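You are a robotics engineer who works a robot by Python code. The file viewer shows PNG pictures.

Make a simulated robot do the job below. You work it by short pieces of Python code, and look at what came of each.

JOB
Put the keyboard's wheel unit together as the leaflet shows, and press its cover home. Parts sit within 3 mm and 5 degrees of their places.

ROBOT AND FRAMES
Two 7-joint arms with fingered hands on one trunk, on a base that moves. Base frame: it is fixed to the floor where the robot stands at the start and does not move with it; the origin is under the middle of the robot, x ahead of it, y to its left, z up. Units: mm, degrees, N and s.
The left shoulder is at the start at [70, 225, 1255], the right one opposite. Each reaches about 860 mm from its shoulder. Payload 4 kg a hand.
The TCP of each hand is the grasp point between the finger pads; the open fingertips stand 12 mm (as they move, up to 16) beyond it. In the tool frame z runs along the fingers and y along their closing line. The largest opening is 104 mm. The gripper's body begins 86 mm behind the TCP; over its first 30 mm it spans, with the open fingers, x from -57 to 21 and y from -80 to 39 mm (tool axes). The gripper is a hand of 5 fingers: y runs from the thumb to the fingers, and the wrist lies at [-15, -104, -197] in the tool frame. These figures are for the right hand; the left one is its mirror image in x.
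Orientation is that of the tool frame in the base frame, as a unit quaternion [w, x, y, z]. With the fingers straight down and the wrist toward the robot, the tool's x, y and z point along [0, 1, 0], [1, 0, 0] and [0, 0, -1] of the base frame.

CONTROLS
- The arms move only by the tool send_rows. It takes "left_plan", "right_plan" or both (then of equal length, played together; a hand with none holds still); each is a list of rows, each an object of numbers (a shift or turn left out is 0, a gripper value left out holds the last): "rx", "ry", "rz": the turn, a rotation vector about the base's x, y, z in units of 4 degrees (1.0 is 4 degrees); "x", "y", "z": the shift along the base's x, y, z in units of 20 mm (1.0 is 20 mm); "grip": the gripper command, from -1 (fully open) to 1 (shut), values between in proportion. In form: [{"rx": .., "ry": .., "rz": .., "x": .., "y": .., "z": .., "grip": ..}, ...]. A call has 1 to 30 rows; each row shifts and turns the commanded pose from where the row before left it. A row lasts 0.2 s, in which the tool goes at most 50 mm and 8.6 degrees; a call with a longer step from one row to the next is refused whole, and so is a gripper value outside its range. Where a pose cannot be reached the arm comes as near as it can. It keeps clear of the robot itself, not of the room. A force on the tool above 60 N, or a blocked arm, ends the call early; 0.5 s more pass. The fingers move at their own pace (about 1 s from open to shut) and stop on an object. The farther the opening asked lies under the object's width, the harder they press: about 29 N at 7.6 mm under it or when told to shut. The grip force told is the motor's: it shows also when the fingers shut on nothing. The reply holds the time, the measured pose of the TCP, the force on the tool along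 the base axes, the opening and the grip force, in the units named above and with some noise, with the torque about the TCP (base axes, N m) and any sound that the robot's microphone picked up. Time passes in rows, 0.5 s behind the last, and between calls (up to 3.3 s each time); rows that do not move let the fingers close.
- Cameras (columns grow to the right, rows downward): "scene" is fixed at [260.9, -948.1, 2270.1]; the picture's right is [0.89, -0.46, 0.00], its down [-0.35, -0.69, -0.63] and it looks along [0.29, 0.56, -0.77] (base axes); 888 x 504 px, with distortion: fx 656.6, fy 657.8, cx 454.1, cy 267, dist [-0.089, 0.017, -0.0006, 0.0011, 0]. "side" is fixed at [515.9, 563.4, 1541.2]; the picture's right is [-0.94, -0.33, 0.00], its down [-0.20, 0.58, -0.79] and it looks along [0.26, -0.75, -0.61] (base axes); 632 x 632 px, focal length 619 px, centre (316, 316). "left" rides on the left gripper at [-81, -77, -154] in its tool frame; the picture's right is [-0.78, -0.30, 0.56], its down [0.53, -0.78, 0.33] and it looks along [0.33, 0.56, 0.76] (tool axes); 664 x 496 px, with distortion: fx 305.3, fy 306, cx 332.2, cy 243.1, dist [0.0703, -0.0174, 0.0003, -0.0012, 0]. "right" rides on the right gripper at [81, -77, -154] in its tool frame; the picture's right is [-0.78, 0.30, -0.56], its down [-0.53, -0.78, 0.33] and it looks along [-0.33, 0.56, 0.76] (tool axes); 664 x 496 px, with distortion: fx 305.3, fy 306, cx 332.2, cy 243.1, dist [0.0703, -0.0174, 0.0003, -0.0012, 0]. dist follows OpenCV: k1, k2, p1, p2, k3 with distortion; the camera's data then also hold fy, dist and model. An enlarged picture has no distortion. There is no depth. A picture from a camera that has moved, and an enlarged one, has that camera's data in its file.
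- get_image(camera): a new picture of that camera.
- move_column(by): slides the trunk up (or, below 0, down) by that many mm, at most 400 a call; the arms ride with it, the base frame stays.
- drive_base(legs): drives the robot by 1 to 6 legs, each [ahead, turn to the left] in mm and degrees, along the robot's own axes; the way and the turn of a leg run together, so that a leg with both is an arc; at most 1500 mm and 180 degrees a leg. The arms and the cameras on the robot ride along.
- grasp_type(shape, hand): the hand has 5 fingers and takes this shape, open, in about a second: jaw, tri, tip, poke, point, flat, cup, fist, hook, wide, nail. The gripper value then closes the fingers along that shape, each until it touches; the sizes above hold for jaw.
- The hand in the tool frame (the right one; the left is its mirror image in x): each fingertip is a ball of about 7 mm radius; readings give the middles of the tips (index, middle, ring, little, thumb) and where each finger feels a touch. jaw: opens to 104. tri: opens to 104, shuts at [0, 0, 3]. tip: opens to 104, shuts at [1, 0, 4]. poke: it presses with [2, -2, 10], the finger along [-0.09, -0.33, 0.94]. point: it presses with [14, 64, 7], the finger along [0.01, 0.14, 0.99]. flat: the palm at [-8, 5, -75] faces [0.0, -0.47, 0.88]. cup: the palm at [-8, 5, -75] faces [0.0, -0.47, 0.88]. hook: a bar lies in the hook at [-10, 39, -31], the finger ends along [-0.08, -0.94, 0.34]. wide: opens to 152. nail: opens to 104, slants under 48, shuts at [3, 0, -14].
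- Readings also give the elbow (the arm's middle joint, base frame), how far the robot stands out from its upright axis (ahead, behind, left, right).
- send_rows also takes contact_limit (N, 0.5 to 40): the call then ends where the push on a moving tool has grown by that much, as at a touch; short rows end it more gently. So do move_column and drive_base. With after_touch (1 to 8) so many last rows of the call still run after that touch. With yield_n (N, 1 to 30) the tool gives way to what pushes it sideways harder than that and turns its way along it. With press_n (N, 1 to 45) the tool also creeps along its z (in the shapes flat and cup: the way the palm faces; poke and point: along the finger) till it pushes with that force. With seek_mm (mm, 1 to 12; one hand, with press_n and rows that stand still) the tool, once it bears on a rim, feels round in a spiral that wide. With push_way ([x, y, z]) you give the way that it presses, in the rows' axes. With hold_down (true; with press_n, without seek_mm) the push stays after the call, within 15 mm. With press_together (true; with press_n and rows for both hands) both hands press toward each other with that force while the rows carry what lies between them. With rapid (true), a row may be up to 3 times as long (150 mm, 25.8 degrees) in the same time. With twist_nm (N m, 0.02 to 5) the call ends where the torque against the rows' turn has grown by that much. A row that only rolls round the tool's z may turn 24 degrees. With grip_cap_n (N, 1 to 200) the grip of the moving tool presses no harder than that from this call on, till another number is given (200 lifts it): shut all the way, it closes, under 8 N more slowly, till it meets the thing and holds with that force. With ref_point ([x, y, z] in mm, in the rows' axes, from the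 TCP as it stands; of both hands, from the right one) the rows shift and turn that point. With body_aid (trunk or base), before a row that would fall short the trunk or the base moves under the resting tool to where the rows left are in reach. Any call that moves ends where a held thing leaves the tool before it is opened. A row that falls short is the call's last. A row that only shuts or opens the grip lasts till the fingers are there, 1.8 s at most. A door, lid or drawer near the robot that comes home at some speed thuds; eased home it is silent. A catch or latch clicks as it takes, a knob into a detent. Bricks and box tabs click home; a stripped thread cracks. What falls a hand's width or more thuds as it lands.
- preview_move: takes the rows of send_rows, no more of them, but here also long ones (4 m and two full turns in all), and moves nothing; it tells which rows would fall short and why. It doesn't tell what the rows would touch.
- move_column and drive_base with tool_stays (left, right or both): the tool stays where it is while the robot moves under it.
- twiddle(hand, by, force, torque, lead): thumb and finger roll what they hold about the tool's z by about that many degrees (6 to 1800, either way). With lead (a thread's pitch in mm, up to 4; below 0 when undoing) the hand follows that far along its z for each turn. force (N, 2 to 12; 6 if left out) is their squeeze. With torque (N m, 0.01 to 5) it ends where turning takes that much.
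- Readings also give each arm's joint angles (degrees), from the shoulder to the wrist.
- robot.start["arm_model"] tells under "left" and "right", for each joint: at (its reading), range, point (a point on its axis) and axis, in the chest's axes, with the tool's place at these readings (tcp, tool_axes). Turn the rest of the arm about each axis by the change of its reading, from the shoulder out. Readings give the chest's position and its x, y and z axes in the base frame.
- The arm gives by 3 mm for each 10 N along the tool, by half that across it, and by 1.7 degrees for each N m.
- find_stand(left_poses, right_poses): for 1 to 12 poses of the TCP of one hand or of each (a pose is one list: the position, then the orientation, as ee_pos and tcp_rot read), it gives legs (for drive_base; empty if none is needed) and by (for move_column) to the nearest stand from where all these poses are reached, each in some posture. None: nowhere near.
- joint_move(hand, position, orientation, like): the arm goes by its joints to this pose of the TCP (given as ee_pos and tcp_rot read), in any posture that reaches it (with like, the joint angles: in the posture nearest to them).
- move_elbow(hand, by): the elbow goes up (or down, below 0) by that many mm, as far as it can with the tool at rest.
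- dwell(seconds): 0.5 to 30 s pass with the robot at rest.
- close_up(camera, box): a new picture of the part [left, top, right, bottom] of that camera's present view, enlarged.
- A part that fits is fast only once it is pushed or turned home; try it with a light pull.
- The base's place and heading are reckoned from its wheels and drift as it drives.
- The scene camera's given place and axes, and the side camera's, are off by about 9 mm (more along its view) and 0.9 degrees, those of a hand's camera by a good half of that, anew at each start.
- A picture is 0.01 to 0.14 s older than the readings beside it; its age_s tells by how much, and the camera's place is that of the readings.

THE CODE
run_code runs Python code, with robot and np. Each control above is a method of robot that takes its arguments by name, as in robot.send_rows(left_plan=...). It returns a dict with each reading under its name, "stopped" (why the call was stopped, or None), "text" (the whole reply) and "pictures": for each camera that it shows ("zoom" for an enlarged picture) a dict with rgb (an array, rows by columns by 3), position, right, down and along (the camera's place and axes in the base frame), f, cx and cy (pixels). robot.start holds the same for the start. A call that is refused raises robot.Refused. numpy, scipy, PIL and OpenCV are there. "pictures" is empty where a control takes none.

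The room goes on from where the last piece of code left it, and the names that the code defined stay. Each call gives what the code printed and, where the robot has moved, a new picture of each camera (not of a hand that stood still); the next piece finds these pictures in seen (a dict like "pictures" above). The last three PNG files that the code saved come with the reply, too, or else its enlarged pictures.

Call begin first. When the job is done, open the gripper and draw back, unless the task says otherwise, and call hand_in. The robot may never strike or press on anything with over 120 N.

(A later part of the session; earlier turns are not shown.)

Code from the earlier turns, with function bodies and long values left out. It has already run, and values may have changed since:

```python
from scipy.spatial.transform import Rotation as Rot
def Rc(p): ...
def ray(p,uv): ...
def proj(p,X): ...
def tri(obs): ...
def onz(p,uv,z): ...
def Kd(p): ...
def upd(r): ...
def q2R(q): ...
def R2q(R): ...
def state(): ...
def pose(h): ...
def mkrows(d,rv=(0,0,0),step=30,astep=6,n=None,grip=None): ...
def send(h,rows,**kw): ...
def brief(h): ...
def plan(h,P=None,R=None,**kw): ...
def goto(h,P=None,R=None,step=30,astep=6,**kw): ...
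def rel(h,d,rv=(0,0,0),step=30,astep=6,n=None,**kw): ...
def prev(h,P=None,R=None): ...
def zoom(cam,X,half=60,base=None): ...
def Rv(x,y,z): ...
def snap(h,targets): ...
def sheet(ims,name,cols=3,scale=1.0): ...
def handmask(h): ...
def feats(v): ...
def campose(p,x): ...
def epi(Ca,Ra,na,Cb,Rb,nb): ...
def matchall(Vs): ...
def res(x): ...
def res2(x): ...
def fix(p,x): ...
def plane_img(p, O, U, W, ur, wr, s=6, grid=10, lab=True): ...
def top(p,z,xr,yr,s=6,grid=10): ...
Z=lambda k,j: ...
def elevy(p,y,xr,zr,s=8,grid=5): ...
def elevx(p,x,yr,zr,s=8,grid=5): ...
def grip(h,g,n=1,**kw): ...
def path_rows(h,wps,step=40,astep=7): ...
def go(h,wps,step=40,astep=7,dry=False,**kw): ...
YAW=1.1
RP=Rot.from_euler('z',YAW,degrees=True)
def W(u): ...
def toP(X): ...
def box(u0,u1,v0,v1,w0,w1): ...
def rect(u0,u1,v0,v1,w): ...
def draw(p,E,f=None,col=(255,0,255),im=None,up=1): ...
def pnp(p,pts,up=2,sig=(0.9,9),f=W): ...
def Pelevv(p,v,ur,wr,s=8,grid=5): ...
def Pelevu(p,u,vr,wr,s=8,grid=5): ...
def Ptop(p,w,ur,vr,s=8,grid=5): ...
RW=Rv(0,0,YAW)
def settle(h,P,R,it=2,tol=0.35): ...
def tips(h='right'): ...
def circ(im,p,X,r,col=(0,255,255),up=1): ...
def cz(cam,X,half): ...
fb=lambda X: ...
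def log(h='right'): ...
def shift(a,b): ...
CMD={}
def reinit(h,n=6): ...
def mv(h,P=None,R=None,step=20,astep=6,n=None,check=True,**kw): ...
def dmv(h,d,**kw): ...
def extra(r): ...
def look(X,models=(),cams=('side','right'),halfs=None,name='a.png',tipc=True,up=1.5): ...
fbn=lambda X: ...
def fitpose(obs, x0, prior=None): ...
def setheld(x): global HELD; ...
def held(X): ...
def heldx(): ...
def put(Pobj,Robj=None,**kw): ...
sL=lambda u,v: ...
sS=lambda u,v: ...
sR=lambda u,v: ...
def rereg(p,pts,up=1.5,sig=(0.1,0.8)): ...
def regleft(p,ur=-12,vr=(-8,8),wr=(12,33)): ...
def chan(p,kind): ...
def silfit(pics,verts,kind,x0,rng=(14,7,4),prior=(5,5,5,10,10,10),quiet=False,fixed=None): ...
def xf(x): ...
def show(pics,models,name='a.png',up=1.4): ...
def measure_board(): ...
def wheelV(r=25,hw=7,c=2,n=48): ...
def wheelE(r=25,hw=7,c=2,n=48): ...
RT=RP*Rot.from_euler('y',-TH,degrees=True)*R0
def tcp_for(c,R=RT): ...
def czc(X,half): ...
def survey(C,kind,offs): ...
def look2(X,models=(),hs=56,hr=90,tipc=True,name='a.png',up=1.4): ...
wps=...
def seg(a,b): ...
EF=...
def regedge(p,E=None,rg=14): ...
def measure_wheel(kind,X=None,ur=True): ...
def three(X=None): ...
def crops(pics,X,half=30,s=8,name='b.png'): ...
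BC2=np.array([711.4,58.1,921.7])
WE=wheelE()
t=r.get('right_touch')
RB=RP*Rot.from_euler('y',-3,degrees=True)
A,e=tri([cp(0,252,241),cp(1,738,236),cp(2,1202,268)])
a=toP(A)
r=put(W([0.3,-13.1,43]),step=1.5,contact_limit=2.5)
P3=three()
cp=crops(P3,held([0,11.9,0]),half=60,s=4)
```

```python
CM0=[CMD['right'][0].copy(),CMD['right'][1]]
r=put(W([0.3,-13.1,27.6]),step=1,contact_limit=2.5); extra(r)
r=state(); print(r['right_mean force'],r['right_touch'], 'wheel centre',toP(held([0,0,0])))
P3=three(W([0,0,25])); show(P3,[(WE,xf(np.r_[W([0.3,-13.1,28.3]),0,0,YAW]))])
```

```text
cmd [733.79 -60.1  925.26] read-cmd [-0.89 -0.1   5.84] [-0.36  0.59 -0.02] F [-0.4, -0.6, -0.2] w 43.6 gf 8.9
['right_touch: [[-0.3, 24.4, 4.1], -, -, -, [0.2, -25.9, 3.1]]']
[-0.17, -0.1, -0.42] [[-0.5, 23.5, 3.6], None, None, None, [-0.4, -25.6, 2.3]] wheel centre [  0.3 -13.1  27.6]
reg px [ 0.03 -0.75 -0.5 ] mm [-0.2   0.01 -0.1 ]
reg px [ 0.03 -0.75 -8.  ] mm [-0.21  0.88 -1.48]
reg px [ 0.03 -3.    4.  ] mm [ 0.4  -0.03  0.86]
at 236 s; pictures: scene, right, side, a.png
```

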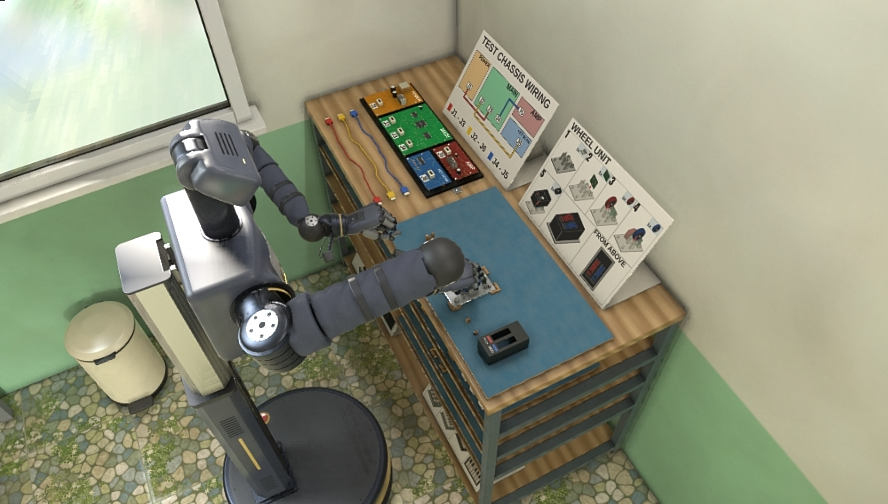

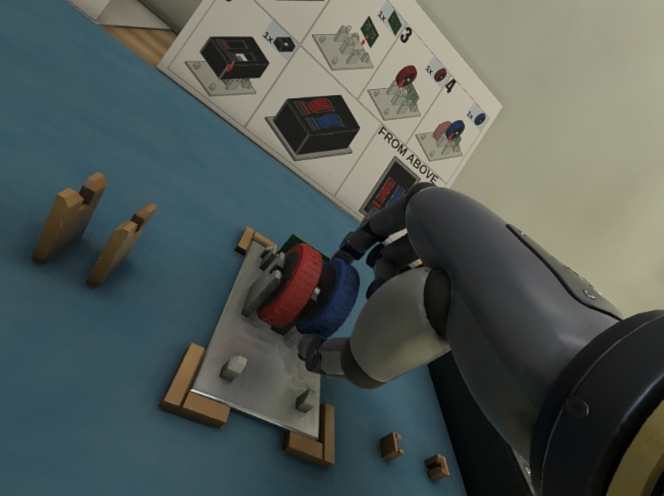

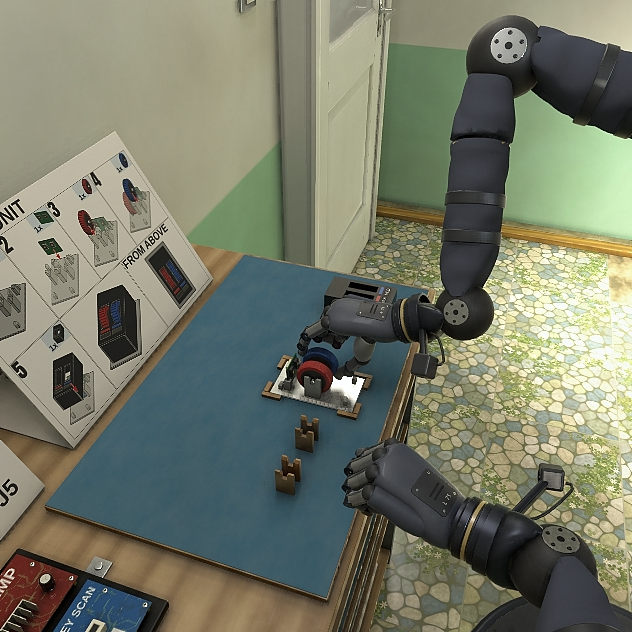

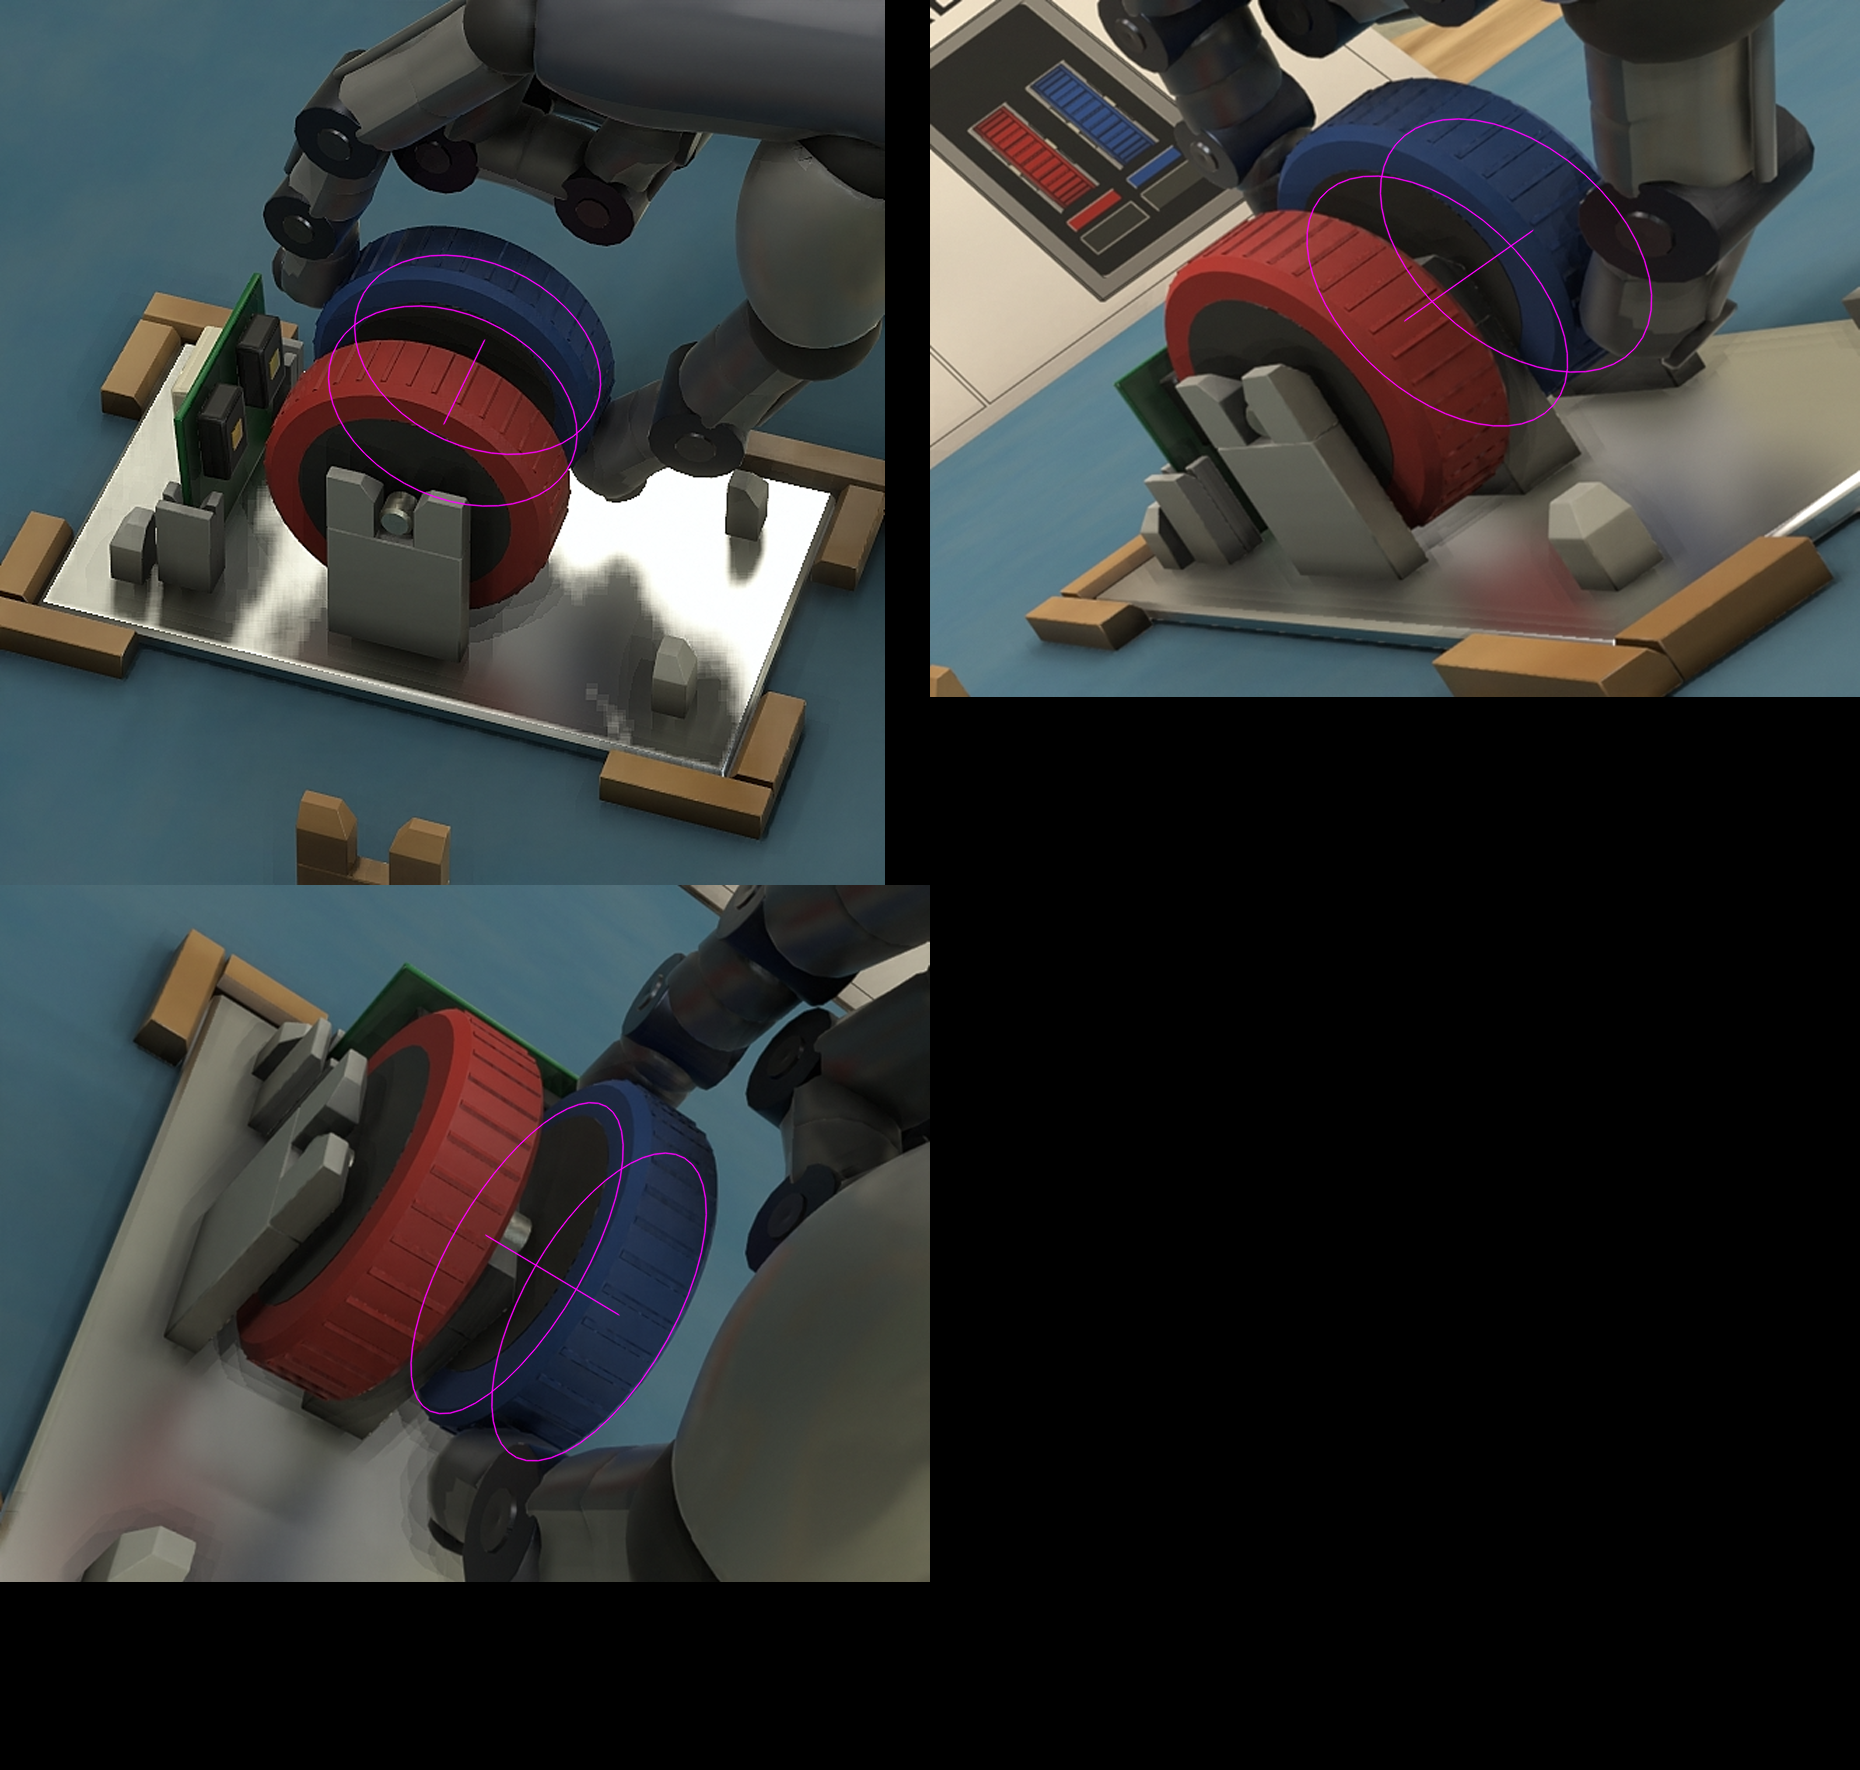

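```python
r=state(); print(r['text'])
print(robot.preview_move(right_plan=mkrows([0,0,-6],n=3))['text'])
print(robot.preview_move(right_plan=mkrows([0,0,-0.1],n=1))['text'])
```

```text
time_s: 236.0
left_ee_pos: [624.0, 151.3, 966.4]
left_tcp_rot: [0.322, 0.723, 0.56, 0.247]
left_force: [0.9, 0.1, -1.2]
left_mean force: [0.32, 0.34, 0.21]
left_wrist_torque: [0.0, -0.01, -0.01]
left_width: 96.1
left_grip_force: 0.0
left_shape: fist
left_fingertips: [[-5.9, -5.1, -57.7], [10.2, -7.2, -57.1], [24.9, -10.5, -63.2], [37.5, -9.5, -67.1], [-20.0, 18.2, -18.3]]
left_joint angles: [28.6, 61.5, -80.5, 132.8, -53.3, -59.8, 101.5]
left_elbow: [328.6, 504.1, 1102.5]
right_ee_pos: [732.9, -60.1, 931.2]
right_tcp_rot: [0.168, 0.68, 0.694, 0.167]
right_force: [-1.2, -1.1, -0.7]
right_mean force: [-0.24, -0.03, -0.09]
right_wrist_torque: [-0.02, 0.02, 0.03]
right_width: 43.6
right_grip_force: 8.9
right_shape: tip
right_fingertips: [[0.1, 28.9, 3.5], [-9.9, -3.2, -59.1], [-25.4, -3.9, -64.6], [-37.6, -5.0, -70.1], [0.0, -30.8, 3.1]]
right_touch: [[0.0, 24.2, 4.4], -, -, -, [-0.6, -26.6, 3.2]]
right_joint angles: [103.8, 5.6, -146.9, 111.2, -163.6, 74.8, -34.7]
right_elbow: [568.9, -246.5, 1317.6]
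trunk travel left (down, up): [-752.0, 188.0]
robot x, y, heading: [170.3, 0.4, -0.1]
stands out: [599.0, 270.0, 571.0, 315.0]
chest position: [172.9, 0.2, 1255.9]
chest axes: [[1.0, -0.0003, -0.0001], [0.0003, 1.0, -0.0001], [0.0001, 0.0001, 1.0]]
every row is in reach
right fingertips at the last pose, as now bent (base frame): [[761.0, -58.0, 936.0], [704.0, -68.0, 977.0], [701.0, -84.0, 982.0], [698.0, -96.0, 986.0], [708.0, -59.0, 909.0]]
every row is in reach
right fingertips at the last pose, as now bent (base frame): [[761.0, -58.0, 942.0], [704.0, -68.0, 983.0], [701.0, -84.0, 988.0], [698.0, -96.0, 992.0], [708.0, -59.0, 915.0]]
at 236 s; pictures: scene, side
```

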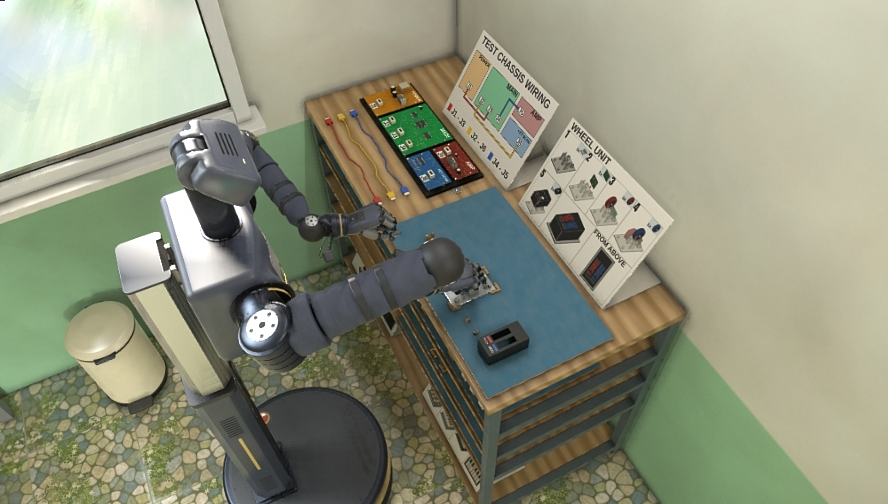

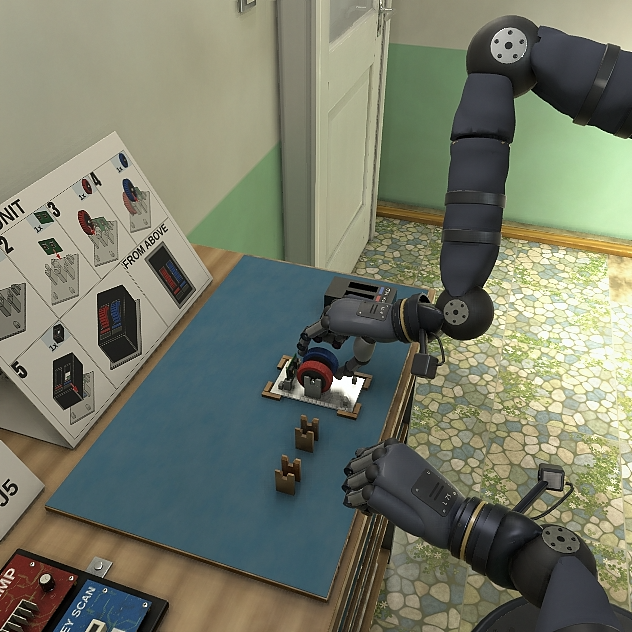

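```python
r=upd(robot.move_column(by=-3,contact_limit=2.5)); print(r['stopped'],r['right_ee_pos'],r['right_force'],r['chest position'],r['right_joint angles'])
r=upd(robot.move_column(by=-3,contact_limit=2.5)); print(r['stopped'],r['right_ee_pos'],r['right_force'],r['chest position'],r['right_joint angles']); extra(r)
r=state(); print(r['right_mean force'],r['right_touch'],r['right_ee_pos'])
CMD['right']=list(pose('right'))
P3=three(W([0,0,25])); show(P3,[(WE,xf(np.r_[W([0.3,-13.1,28.3]),0,0,YAW]))])
```

```text
None [733.6, -59.2, 927.6] [0.5, -0.5, 1.0] [173.0, 0.1, 1255.9] [103.3, 5.4, -146.9, 110.8, -163.7, 74.9, -34.6]
None [734.9, -59.3, 926.0] [-1.8, -0.3, 2.1] [172.8, -1.5, 1252.2] [103.2, 5.8, -146.5, 110.9, -163.9, 75.0, -35.1]
['right_touch: [[-0.2, 23.5, 3.6], -, -, -, [-0.1, -26.1, 3.0]]']
[-0.22, -0.67, 0.74] [[0.0, 23.8, 3.9], None, None, None, [0.0, -25.7, 3.2]] [734.8, -59.4, 925.9]
reg px [ 0.03 -0.25 -0.25] mm [-0.07  0.02 -0.05]
reg px [  0.03   2.   -14.25] mm [-0.39  2.14 -2.2 ]
reg px [ 0.03  7.5  -5.75] mm [-0.6   0.5  -1.61]
at 238 s; pictures: scene, right, left, side, a.png
```

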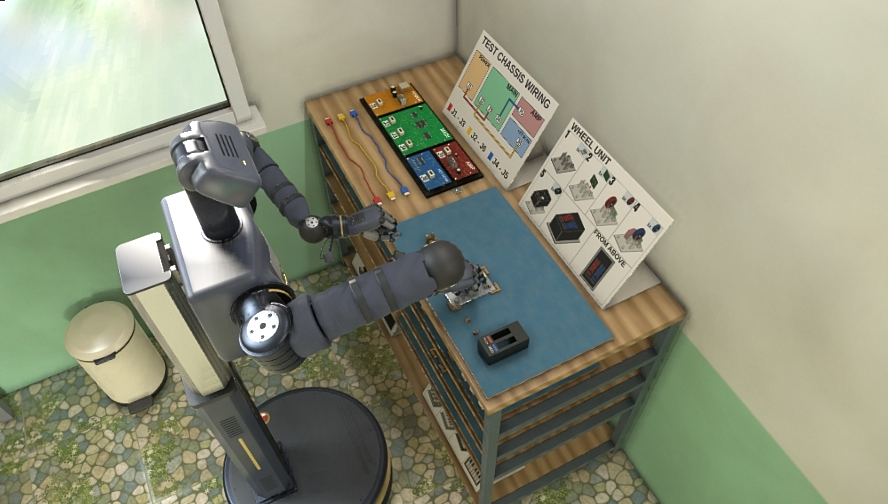

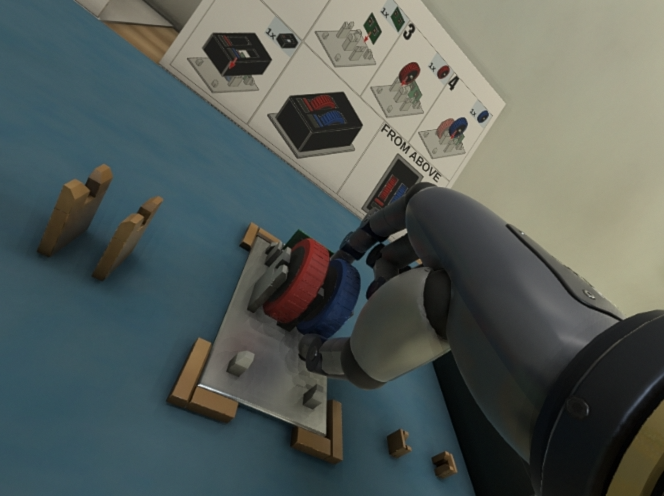

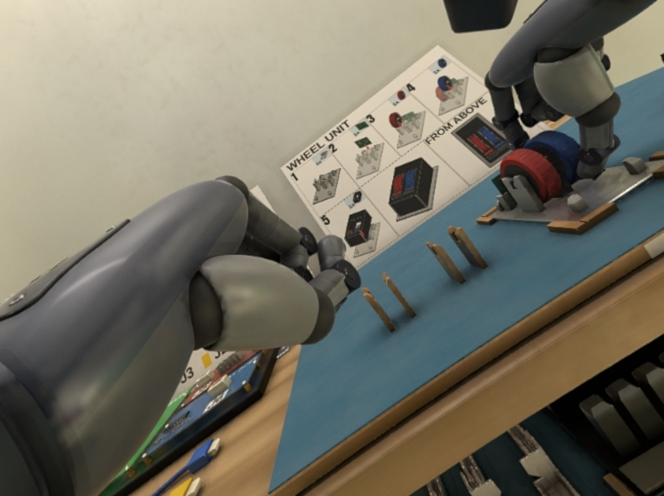

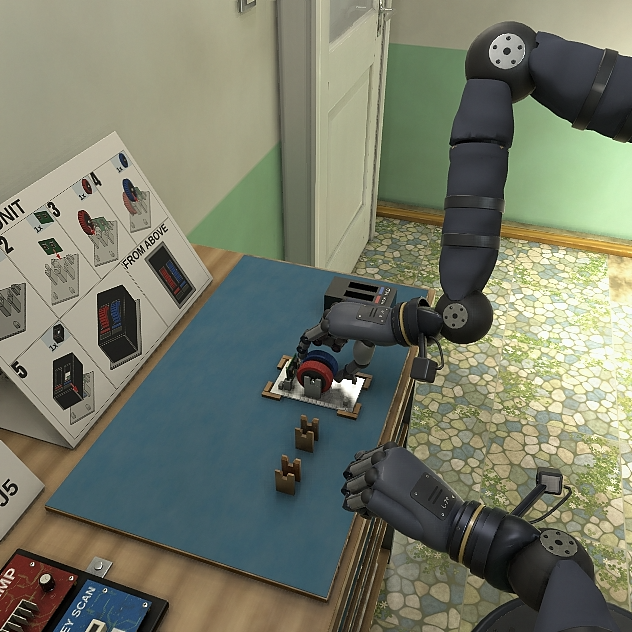

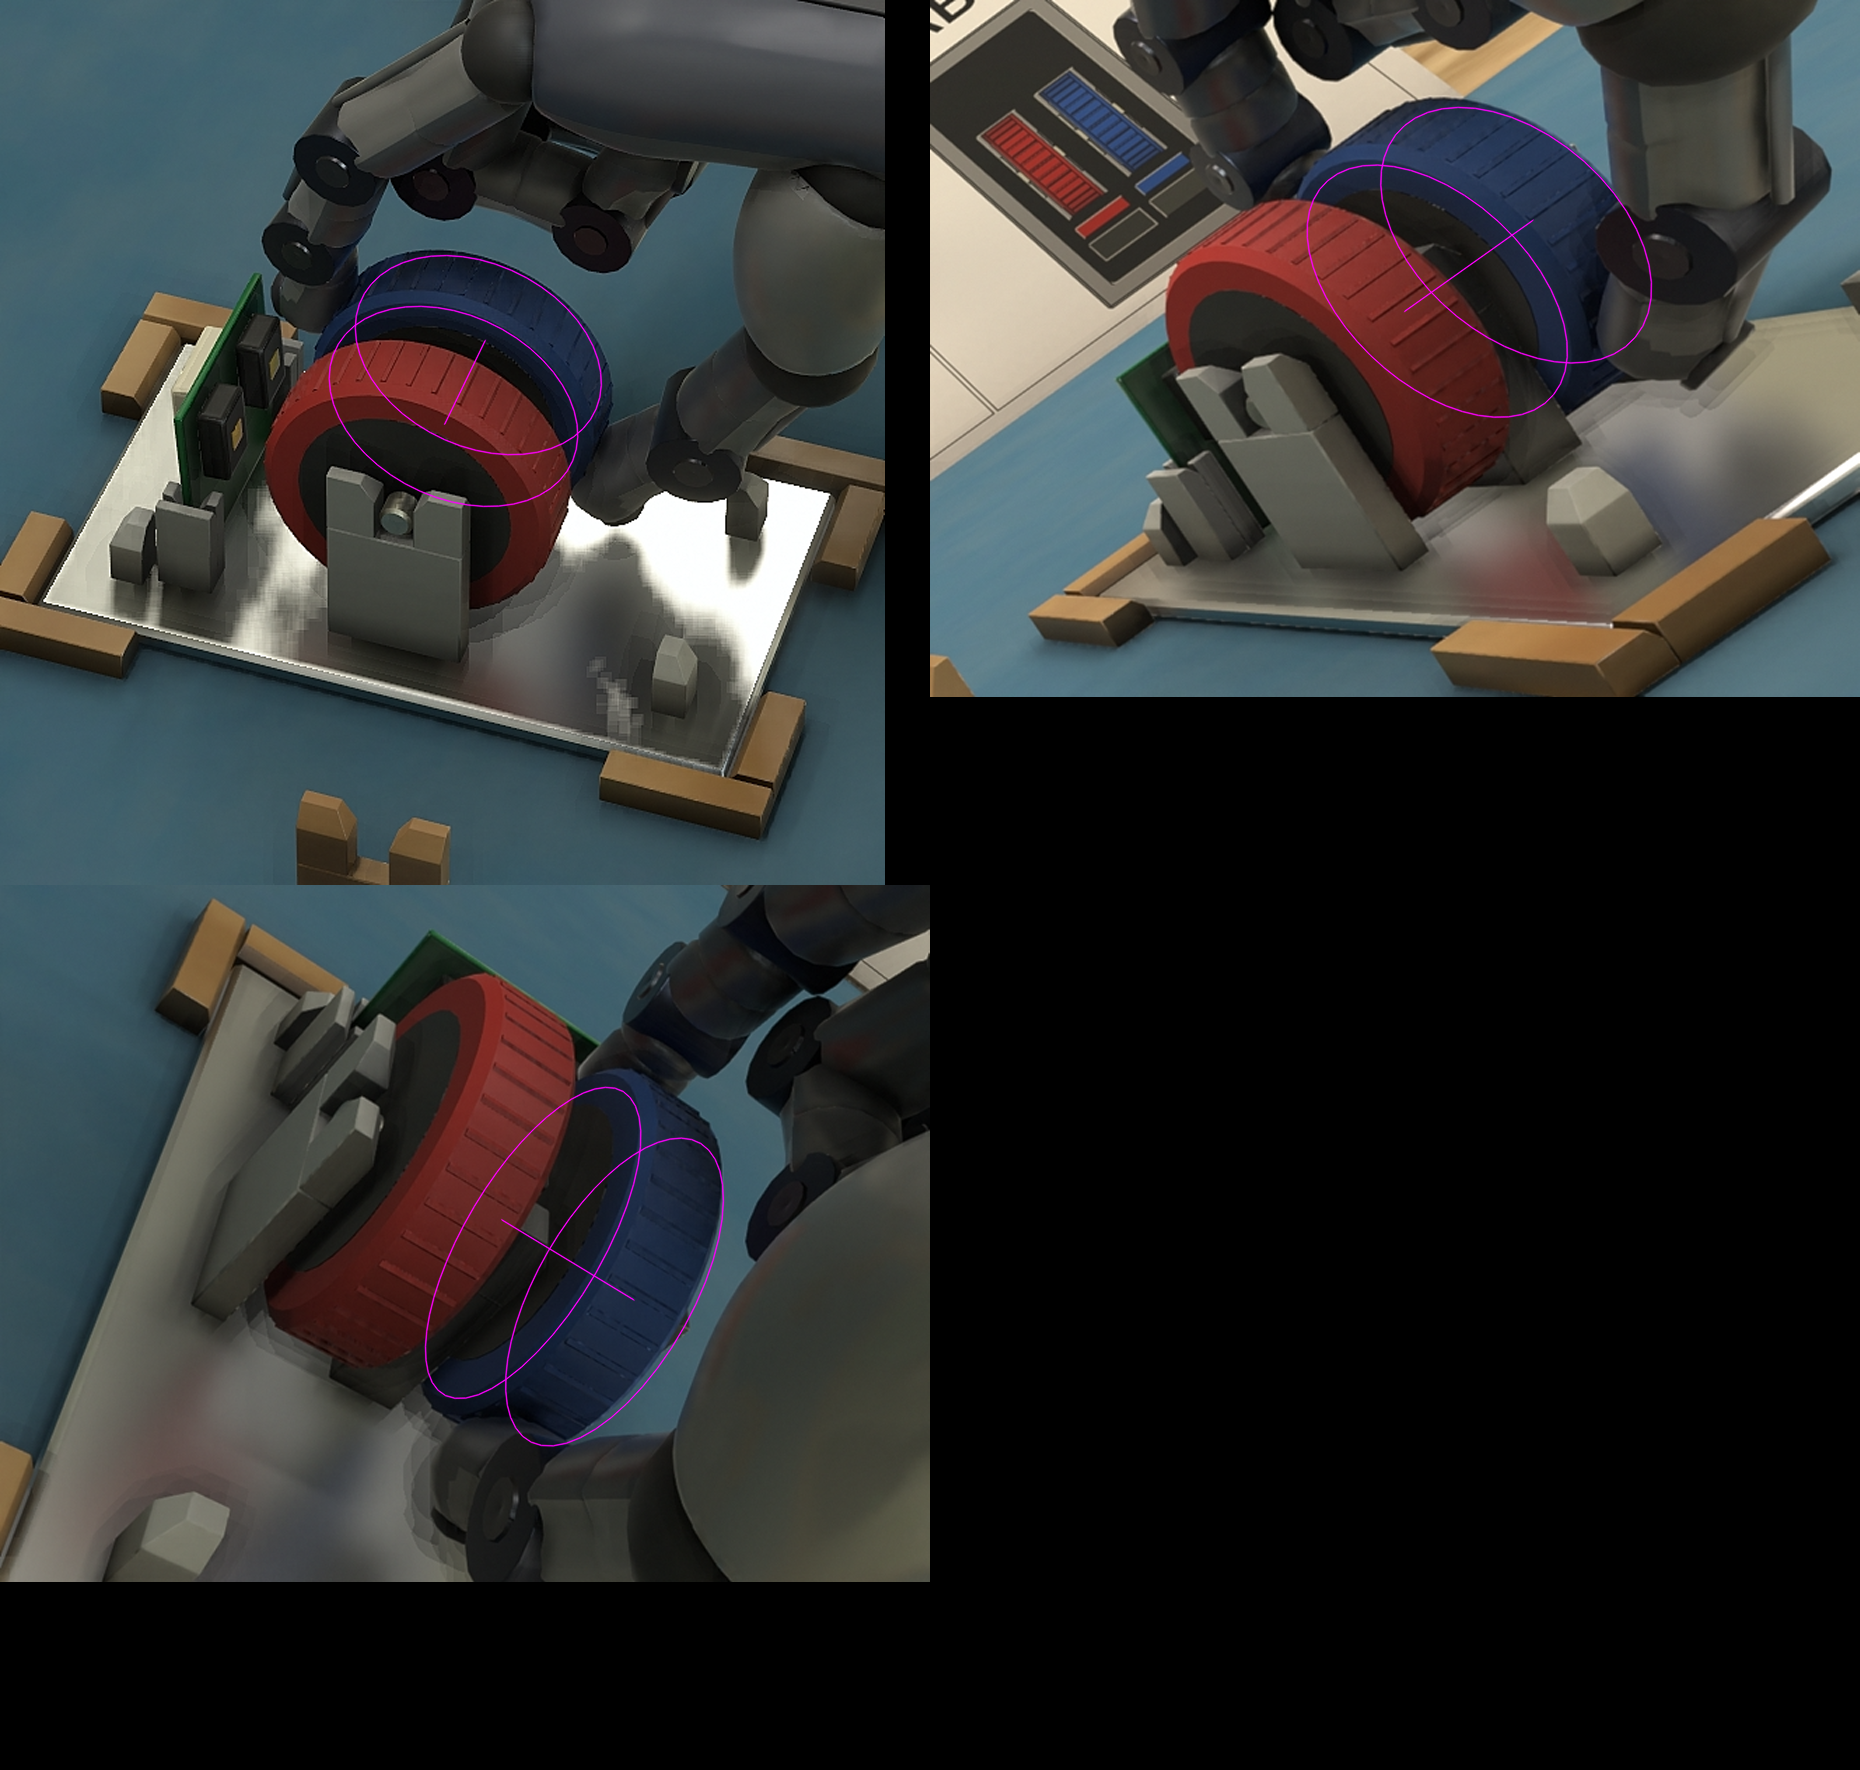

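```python
r=send('right',[dict(grip=-0.06)]+[dict(x=0.0)]*3); print(r['right_width'],r['right_fingertips'],r.get('right_touch'),r['right_mean force']); extra(r)
back=np.array([-0.35,0,0.94])
pr_=robot.preview_move(right_plan=mkrows(back*30,(0,3,0),n=10))['text']; print(pr_)
if pr_.startswith('every'):
    Rn=Rot.from_euler('y',1,degrees=True)*CMD['right'][1]
    r=mv('right',CMD['right'][0]+back*8,Rn,step=1.5); extra(r); print(r['right_joint angles'])
    Rn=Rot.from_euler('y',2,degrees=True)*CMD['right'][1]
    r=mv('right',CMD['right'][0]+back*22,Rn,step=3,contact_limit=2.5); extra(r); print(r['right_joint angles'])
P3=three(W([10,0,25])); show(P3[:2],[])
```

```text
56.3 [[0.0, 34.9, 4.2], [-9.2, -3.4, -47.7], [-24.6, -6.5, -55.7], [-36.6, -7.7, -62.0], [-0.4, -36.1, 3.3]] None [0.06, 0.01, 0.27]
[]
every row is in reach
right fingertips at the last pose, as now bent (base frame): [[756.0, -58.0, 965.0], [699.0, -68.0, 995.0], [693.0, -84.0, 1002.0], [690.0, -96.0, 1007.0], [691.0, -59.0, 936.0]]
cmd [732.   -59.4  933.42] read-cmd [-1.    1.1  -0.92] [ 0.47 -0.17  0.11] F [-0.2, 0.2, 0.1] w 56.3 gf 0.1
[]
[102.4, 9.6, -142.7, 112.3, -164.1, 75.2, -39.6]
cmd [724.3 -59.4 954.1] read-cmd [-1.  -0.3  0.9] [ 0.08 -0.42 -0.07] F [-0.3, -1.0, 0.8] w 56.3 gf 0.1
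[]
[104.0, 13.0, -138.8, 115.4, -161.4, 75.1, -44.7]
reg px [ 0.03 -0.5   0.  ] mm [-0.12 -0.04  0.  ]
reg px [  0.03   2.   -13.75] mm [-0.38  2.1  -2.13]
reg px [ 0.03  8.   -3.25] mm [-0.47  0.93 -1.5 ]
at 243 s; pictures: scene, right, side, a.png
```

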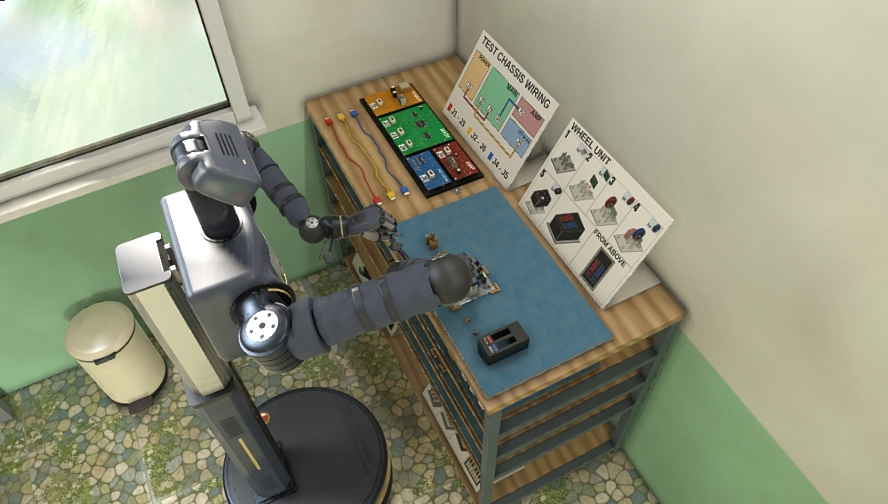

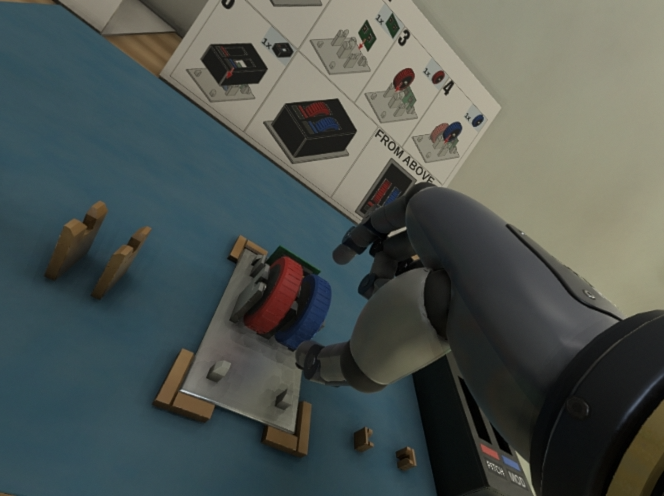

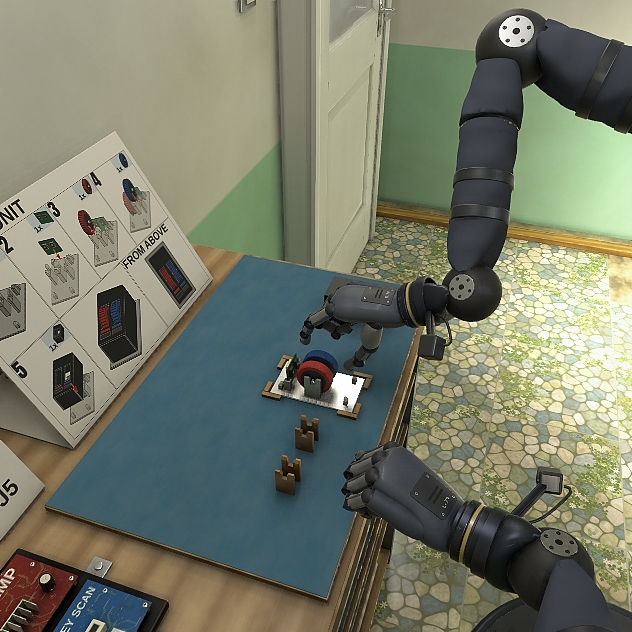

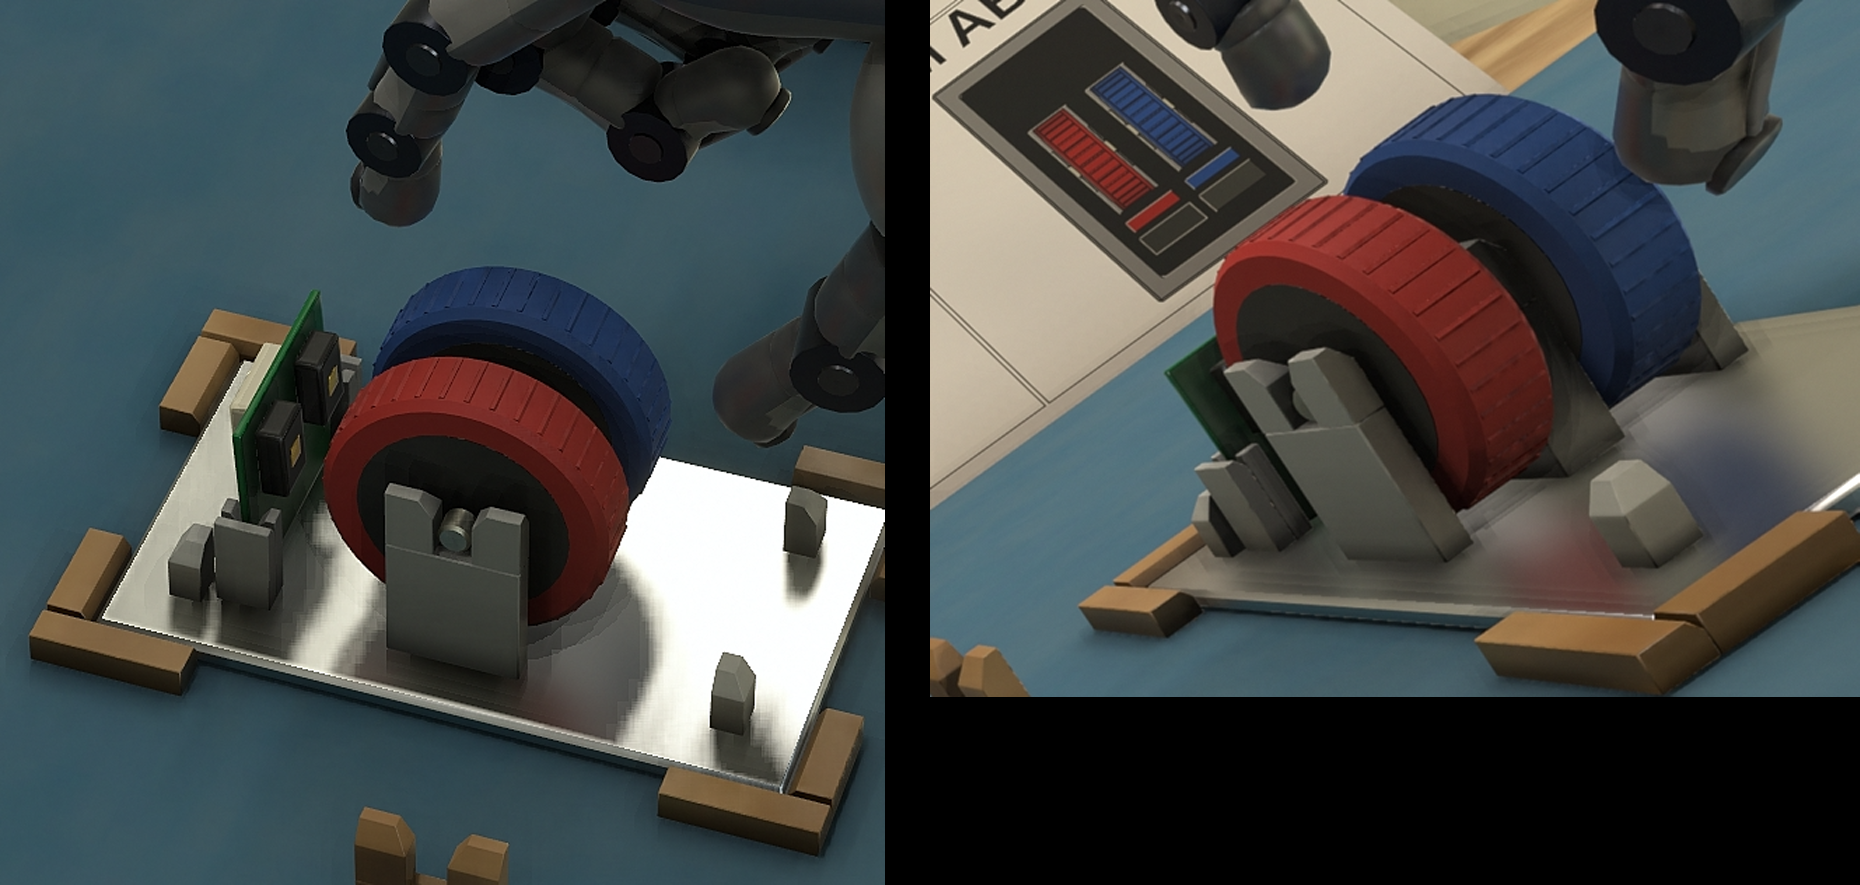

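```python
dmv('right',[0,0,50],step=10)
mv('right',[730,-130,1030],RW,step=20,astep=4)
CV=[]
mv('right',[770,-130,1015],RW); state(); A1=czc(W([10,0,28]),70)
mv('right',[770,-230,1015],RW); state(); A2=czc(W([0,0,28]),80); CV.append(czc([730,-245,930],120))
reinit('right',6)
for P in ([760,-330,1020],[700,-330,1020],[680,-260,1020],[790,-370,1040]):
    mv('right',P,RW); state(); CV.append(czc([730,-245,930],130))
    if P[0]==760: A3=czc(W([0,0,28]),70)
show([A1,A2],[],'a.png'); sheet([c['rgb'] for c in CV],'b.png',3,0.9)
```

```text
cmd [ 724.3  -59.4 1004.1] read-cmd [-1.6  1.1 -0.7] [ 0.06 -0.09  0.01] F [-0.1, 0.1, 0.0] w 56.3 gf 0.0
cmd [ 730. -130. 1030.] read-cmd [-2.2  0.4  0. ] [ 0.    0.   -0.13] F [-0.7, -0.5, -0.3] w 56.2 gf 0.0
cmd [ 770. -130. 1015.] read-cmd [-2.   0.1  0.4] [-0.16  0.16 -0.13] F [0.1, 0.6, -0.1] w 56.2 gf 0.0
cmd [ 770. -230. 1015.] read-cmd [-3.8 -0.2  0.1] [-0.08  0.08 -0.13] F [-0.3, -0.9, -0.4] w 56.2 gf 0.1
reinit [ 768.02 -229.83 1015.88] [0.61 0.42 0.57] [-0.08  0.08  0.97]
cmd [ 760. -330. 1020.] read-cmd [ 0.4  0.9 -0.9] [-0.08  0.08 -0.13] F [-0.1, 0.2, 1.5] w 56.2 gf 0.0
cmd [ 700. -330. 1020.] read-cmd [-1.9 -0.2  0.2] [-0.08 -0.08 -0.13] F [0.1, 0.0, 0.2] w 56.2 gf 0.0
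cmd [ 680. -260. 1020.] read-cmd [ 0.3  0.1 -0.2] [-0.08  0.08 -0.13] F [0.6, -0.9, -0.4] w 56.2 gf 0.1
cmd [ 790. -370. 1040.] read-cmd [ 1.7 -0.6  0.1] [-0.    0.16 -0.13] F [0.0, -0.7, -0.5] w 56.2 gf 0.0
at 261 s; pictures: scene, right, side, a.png, b.png
```

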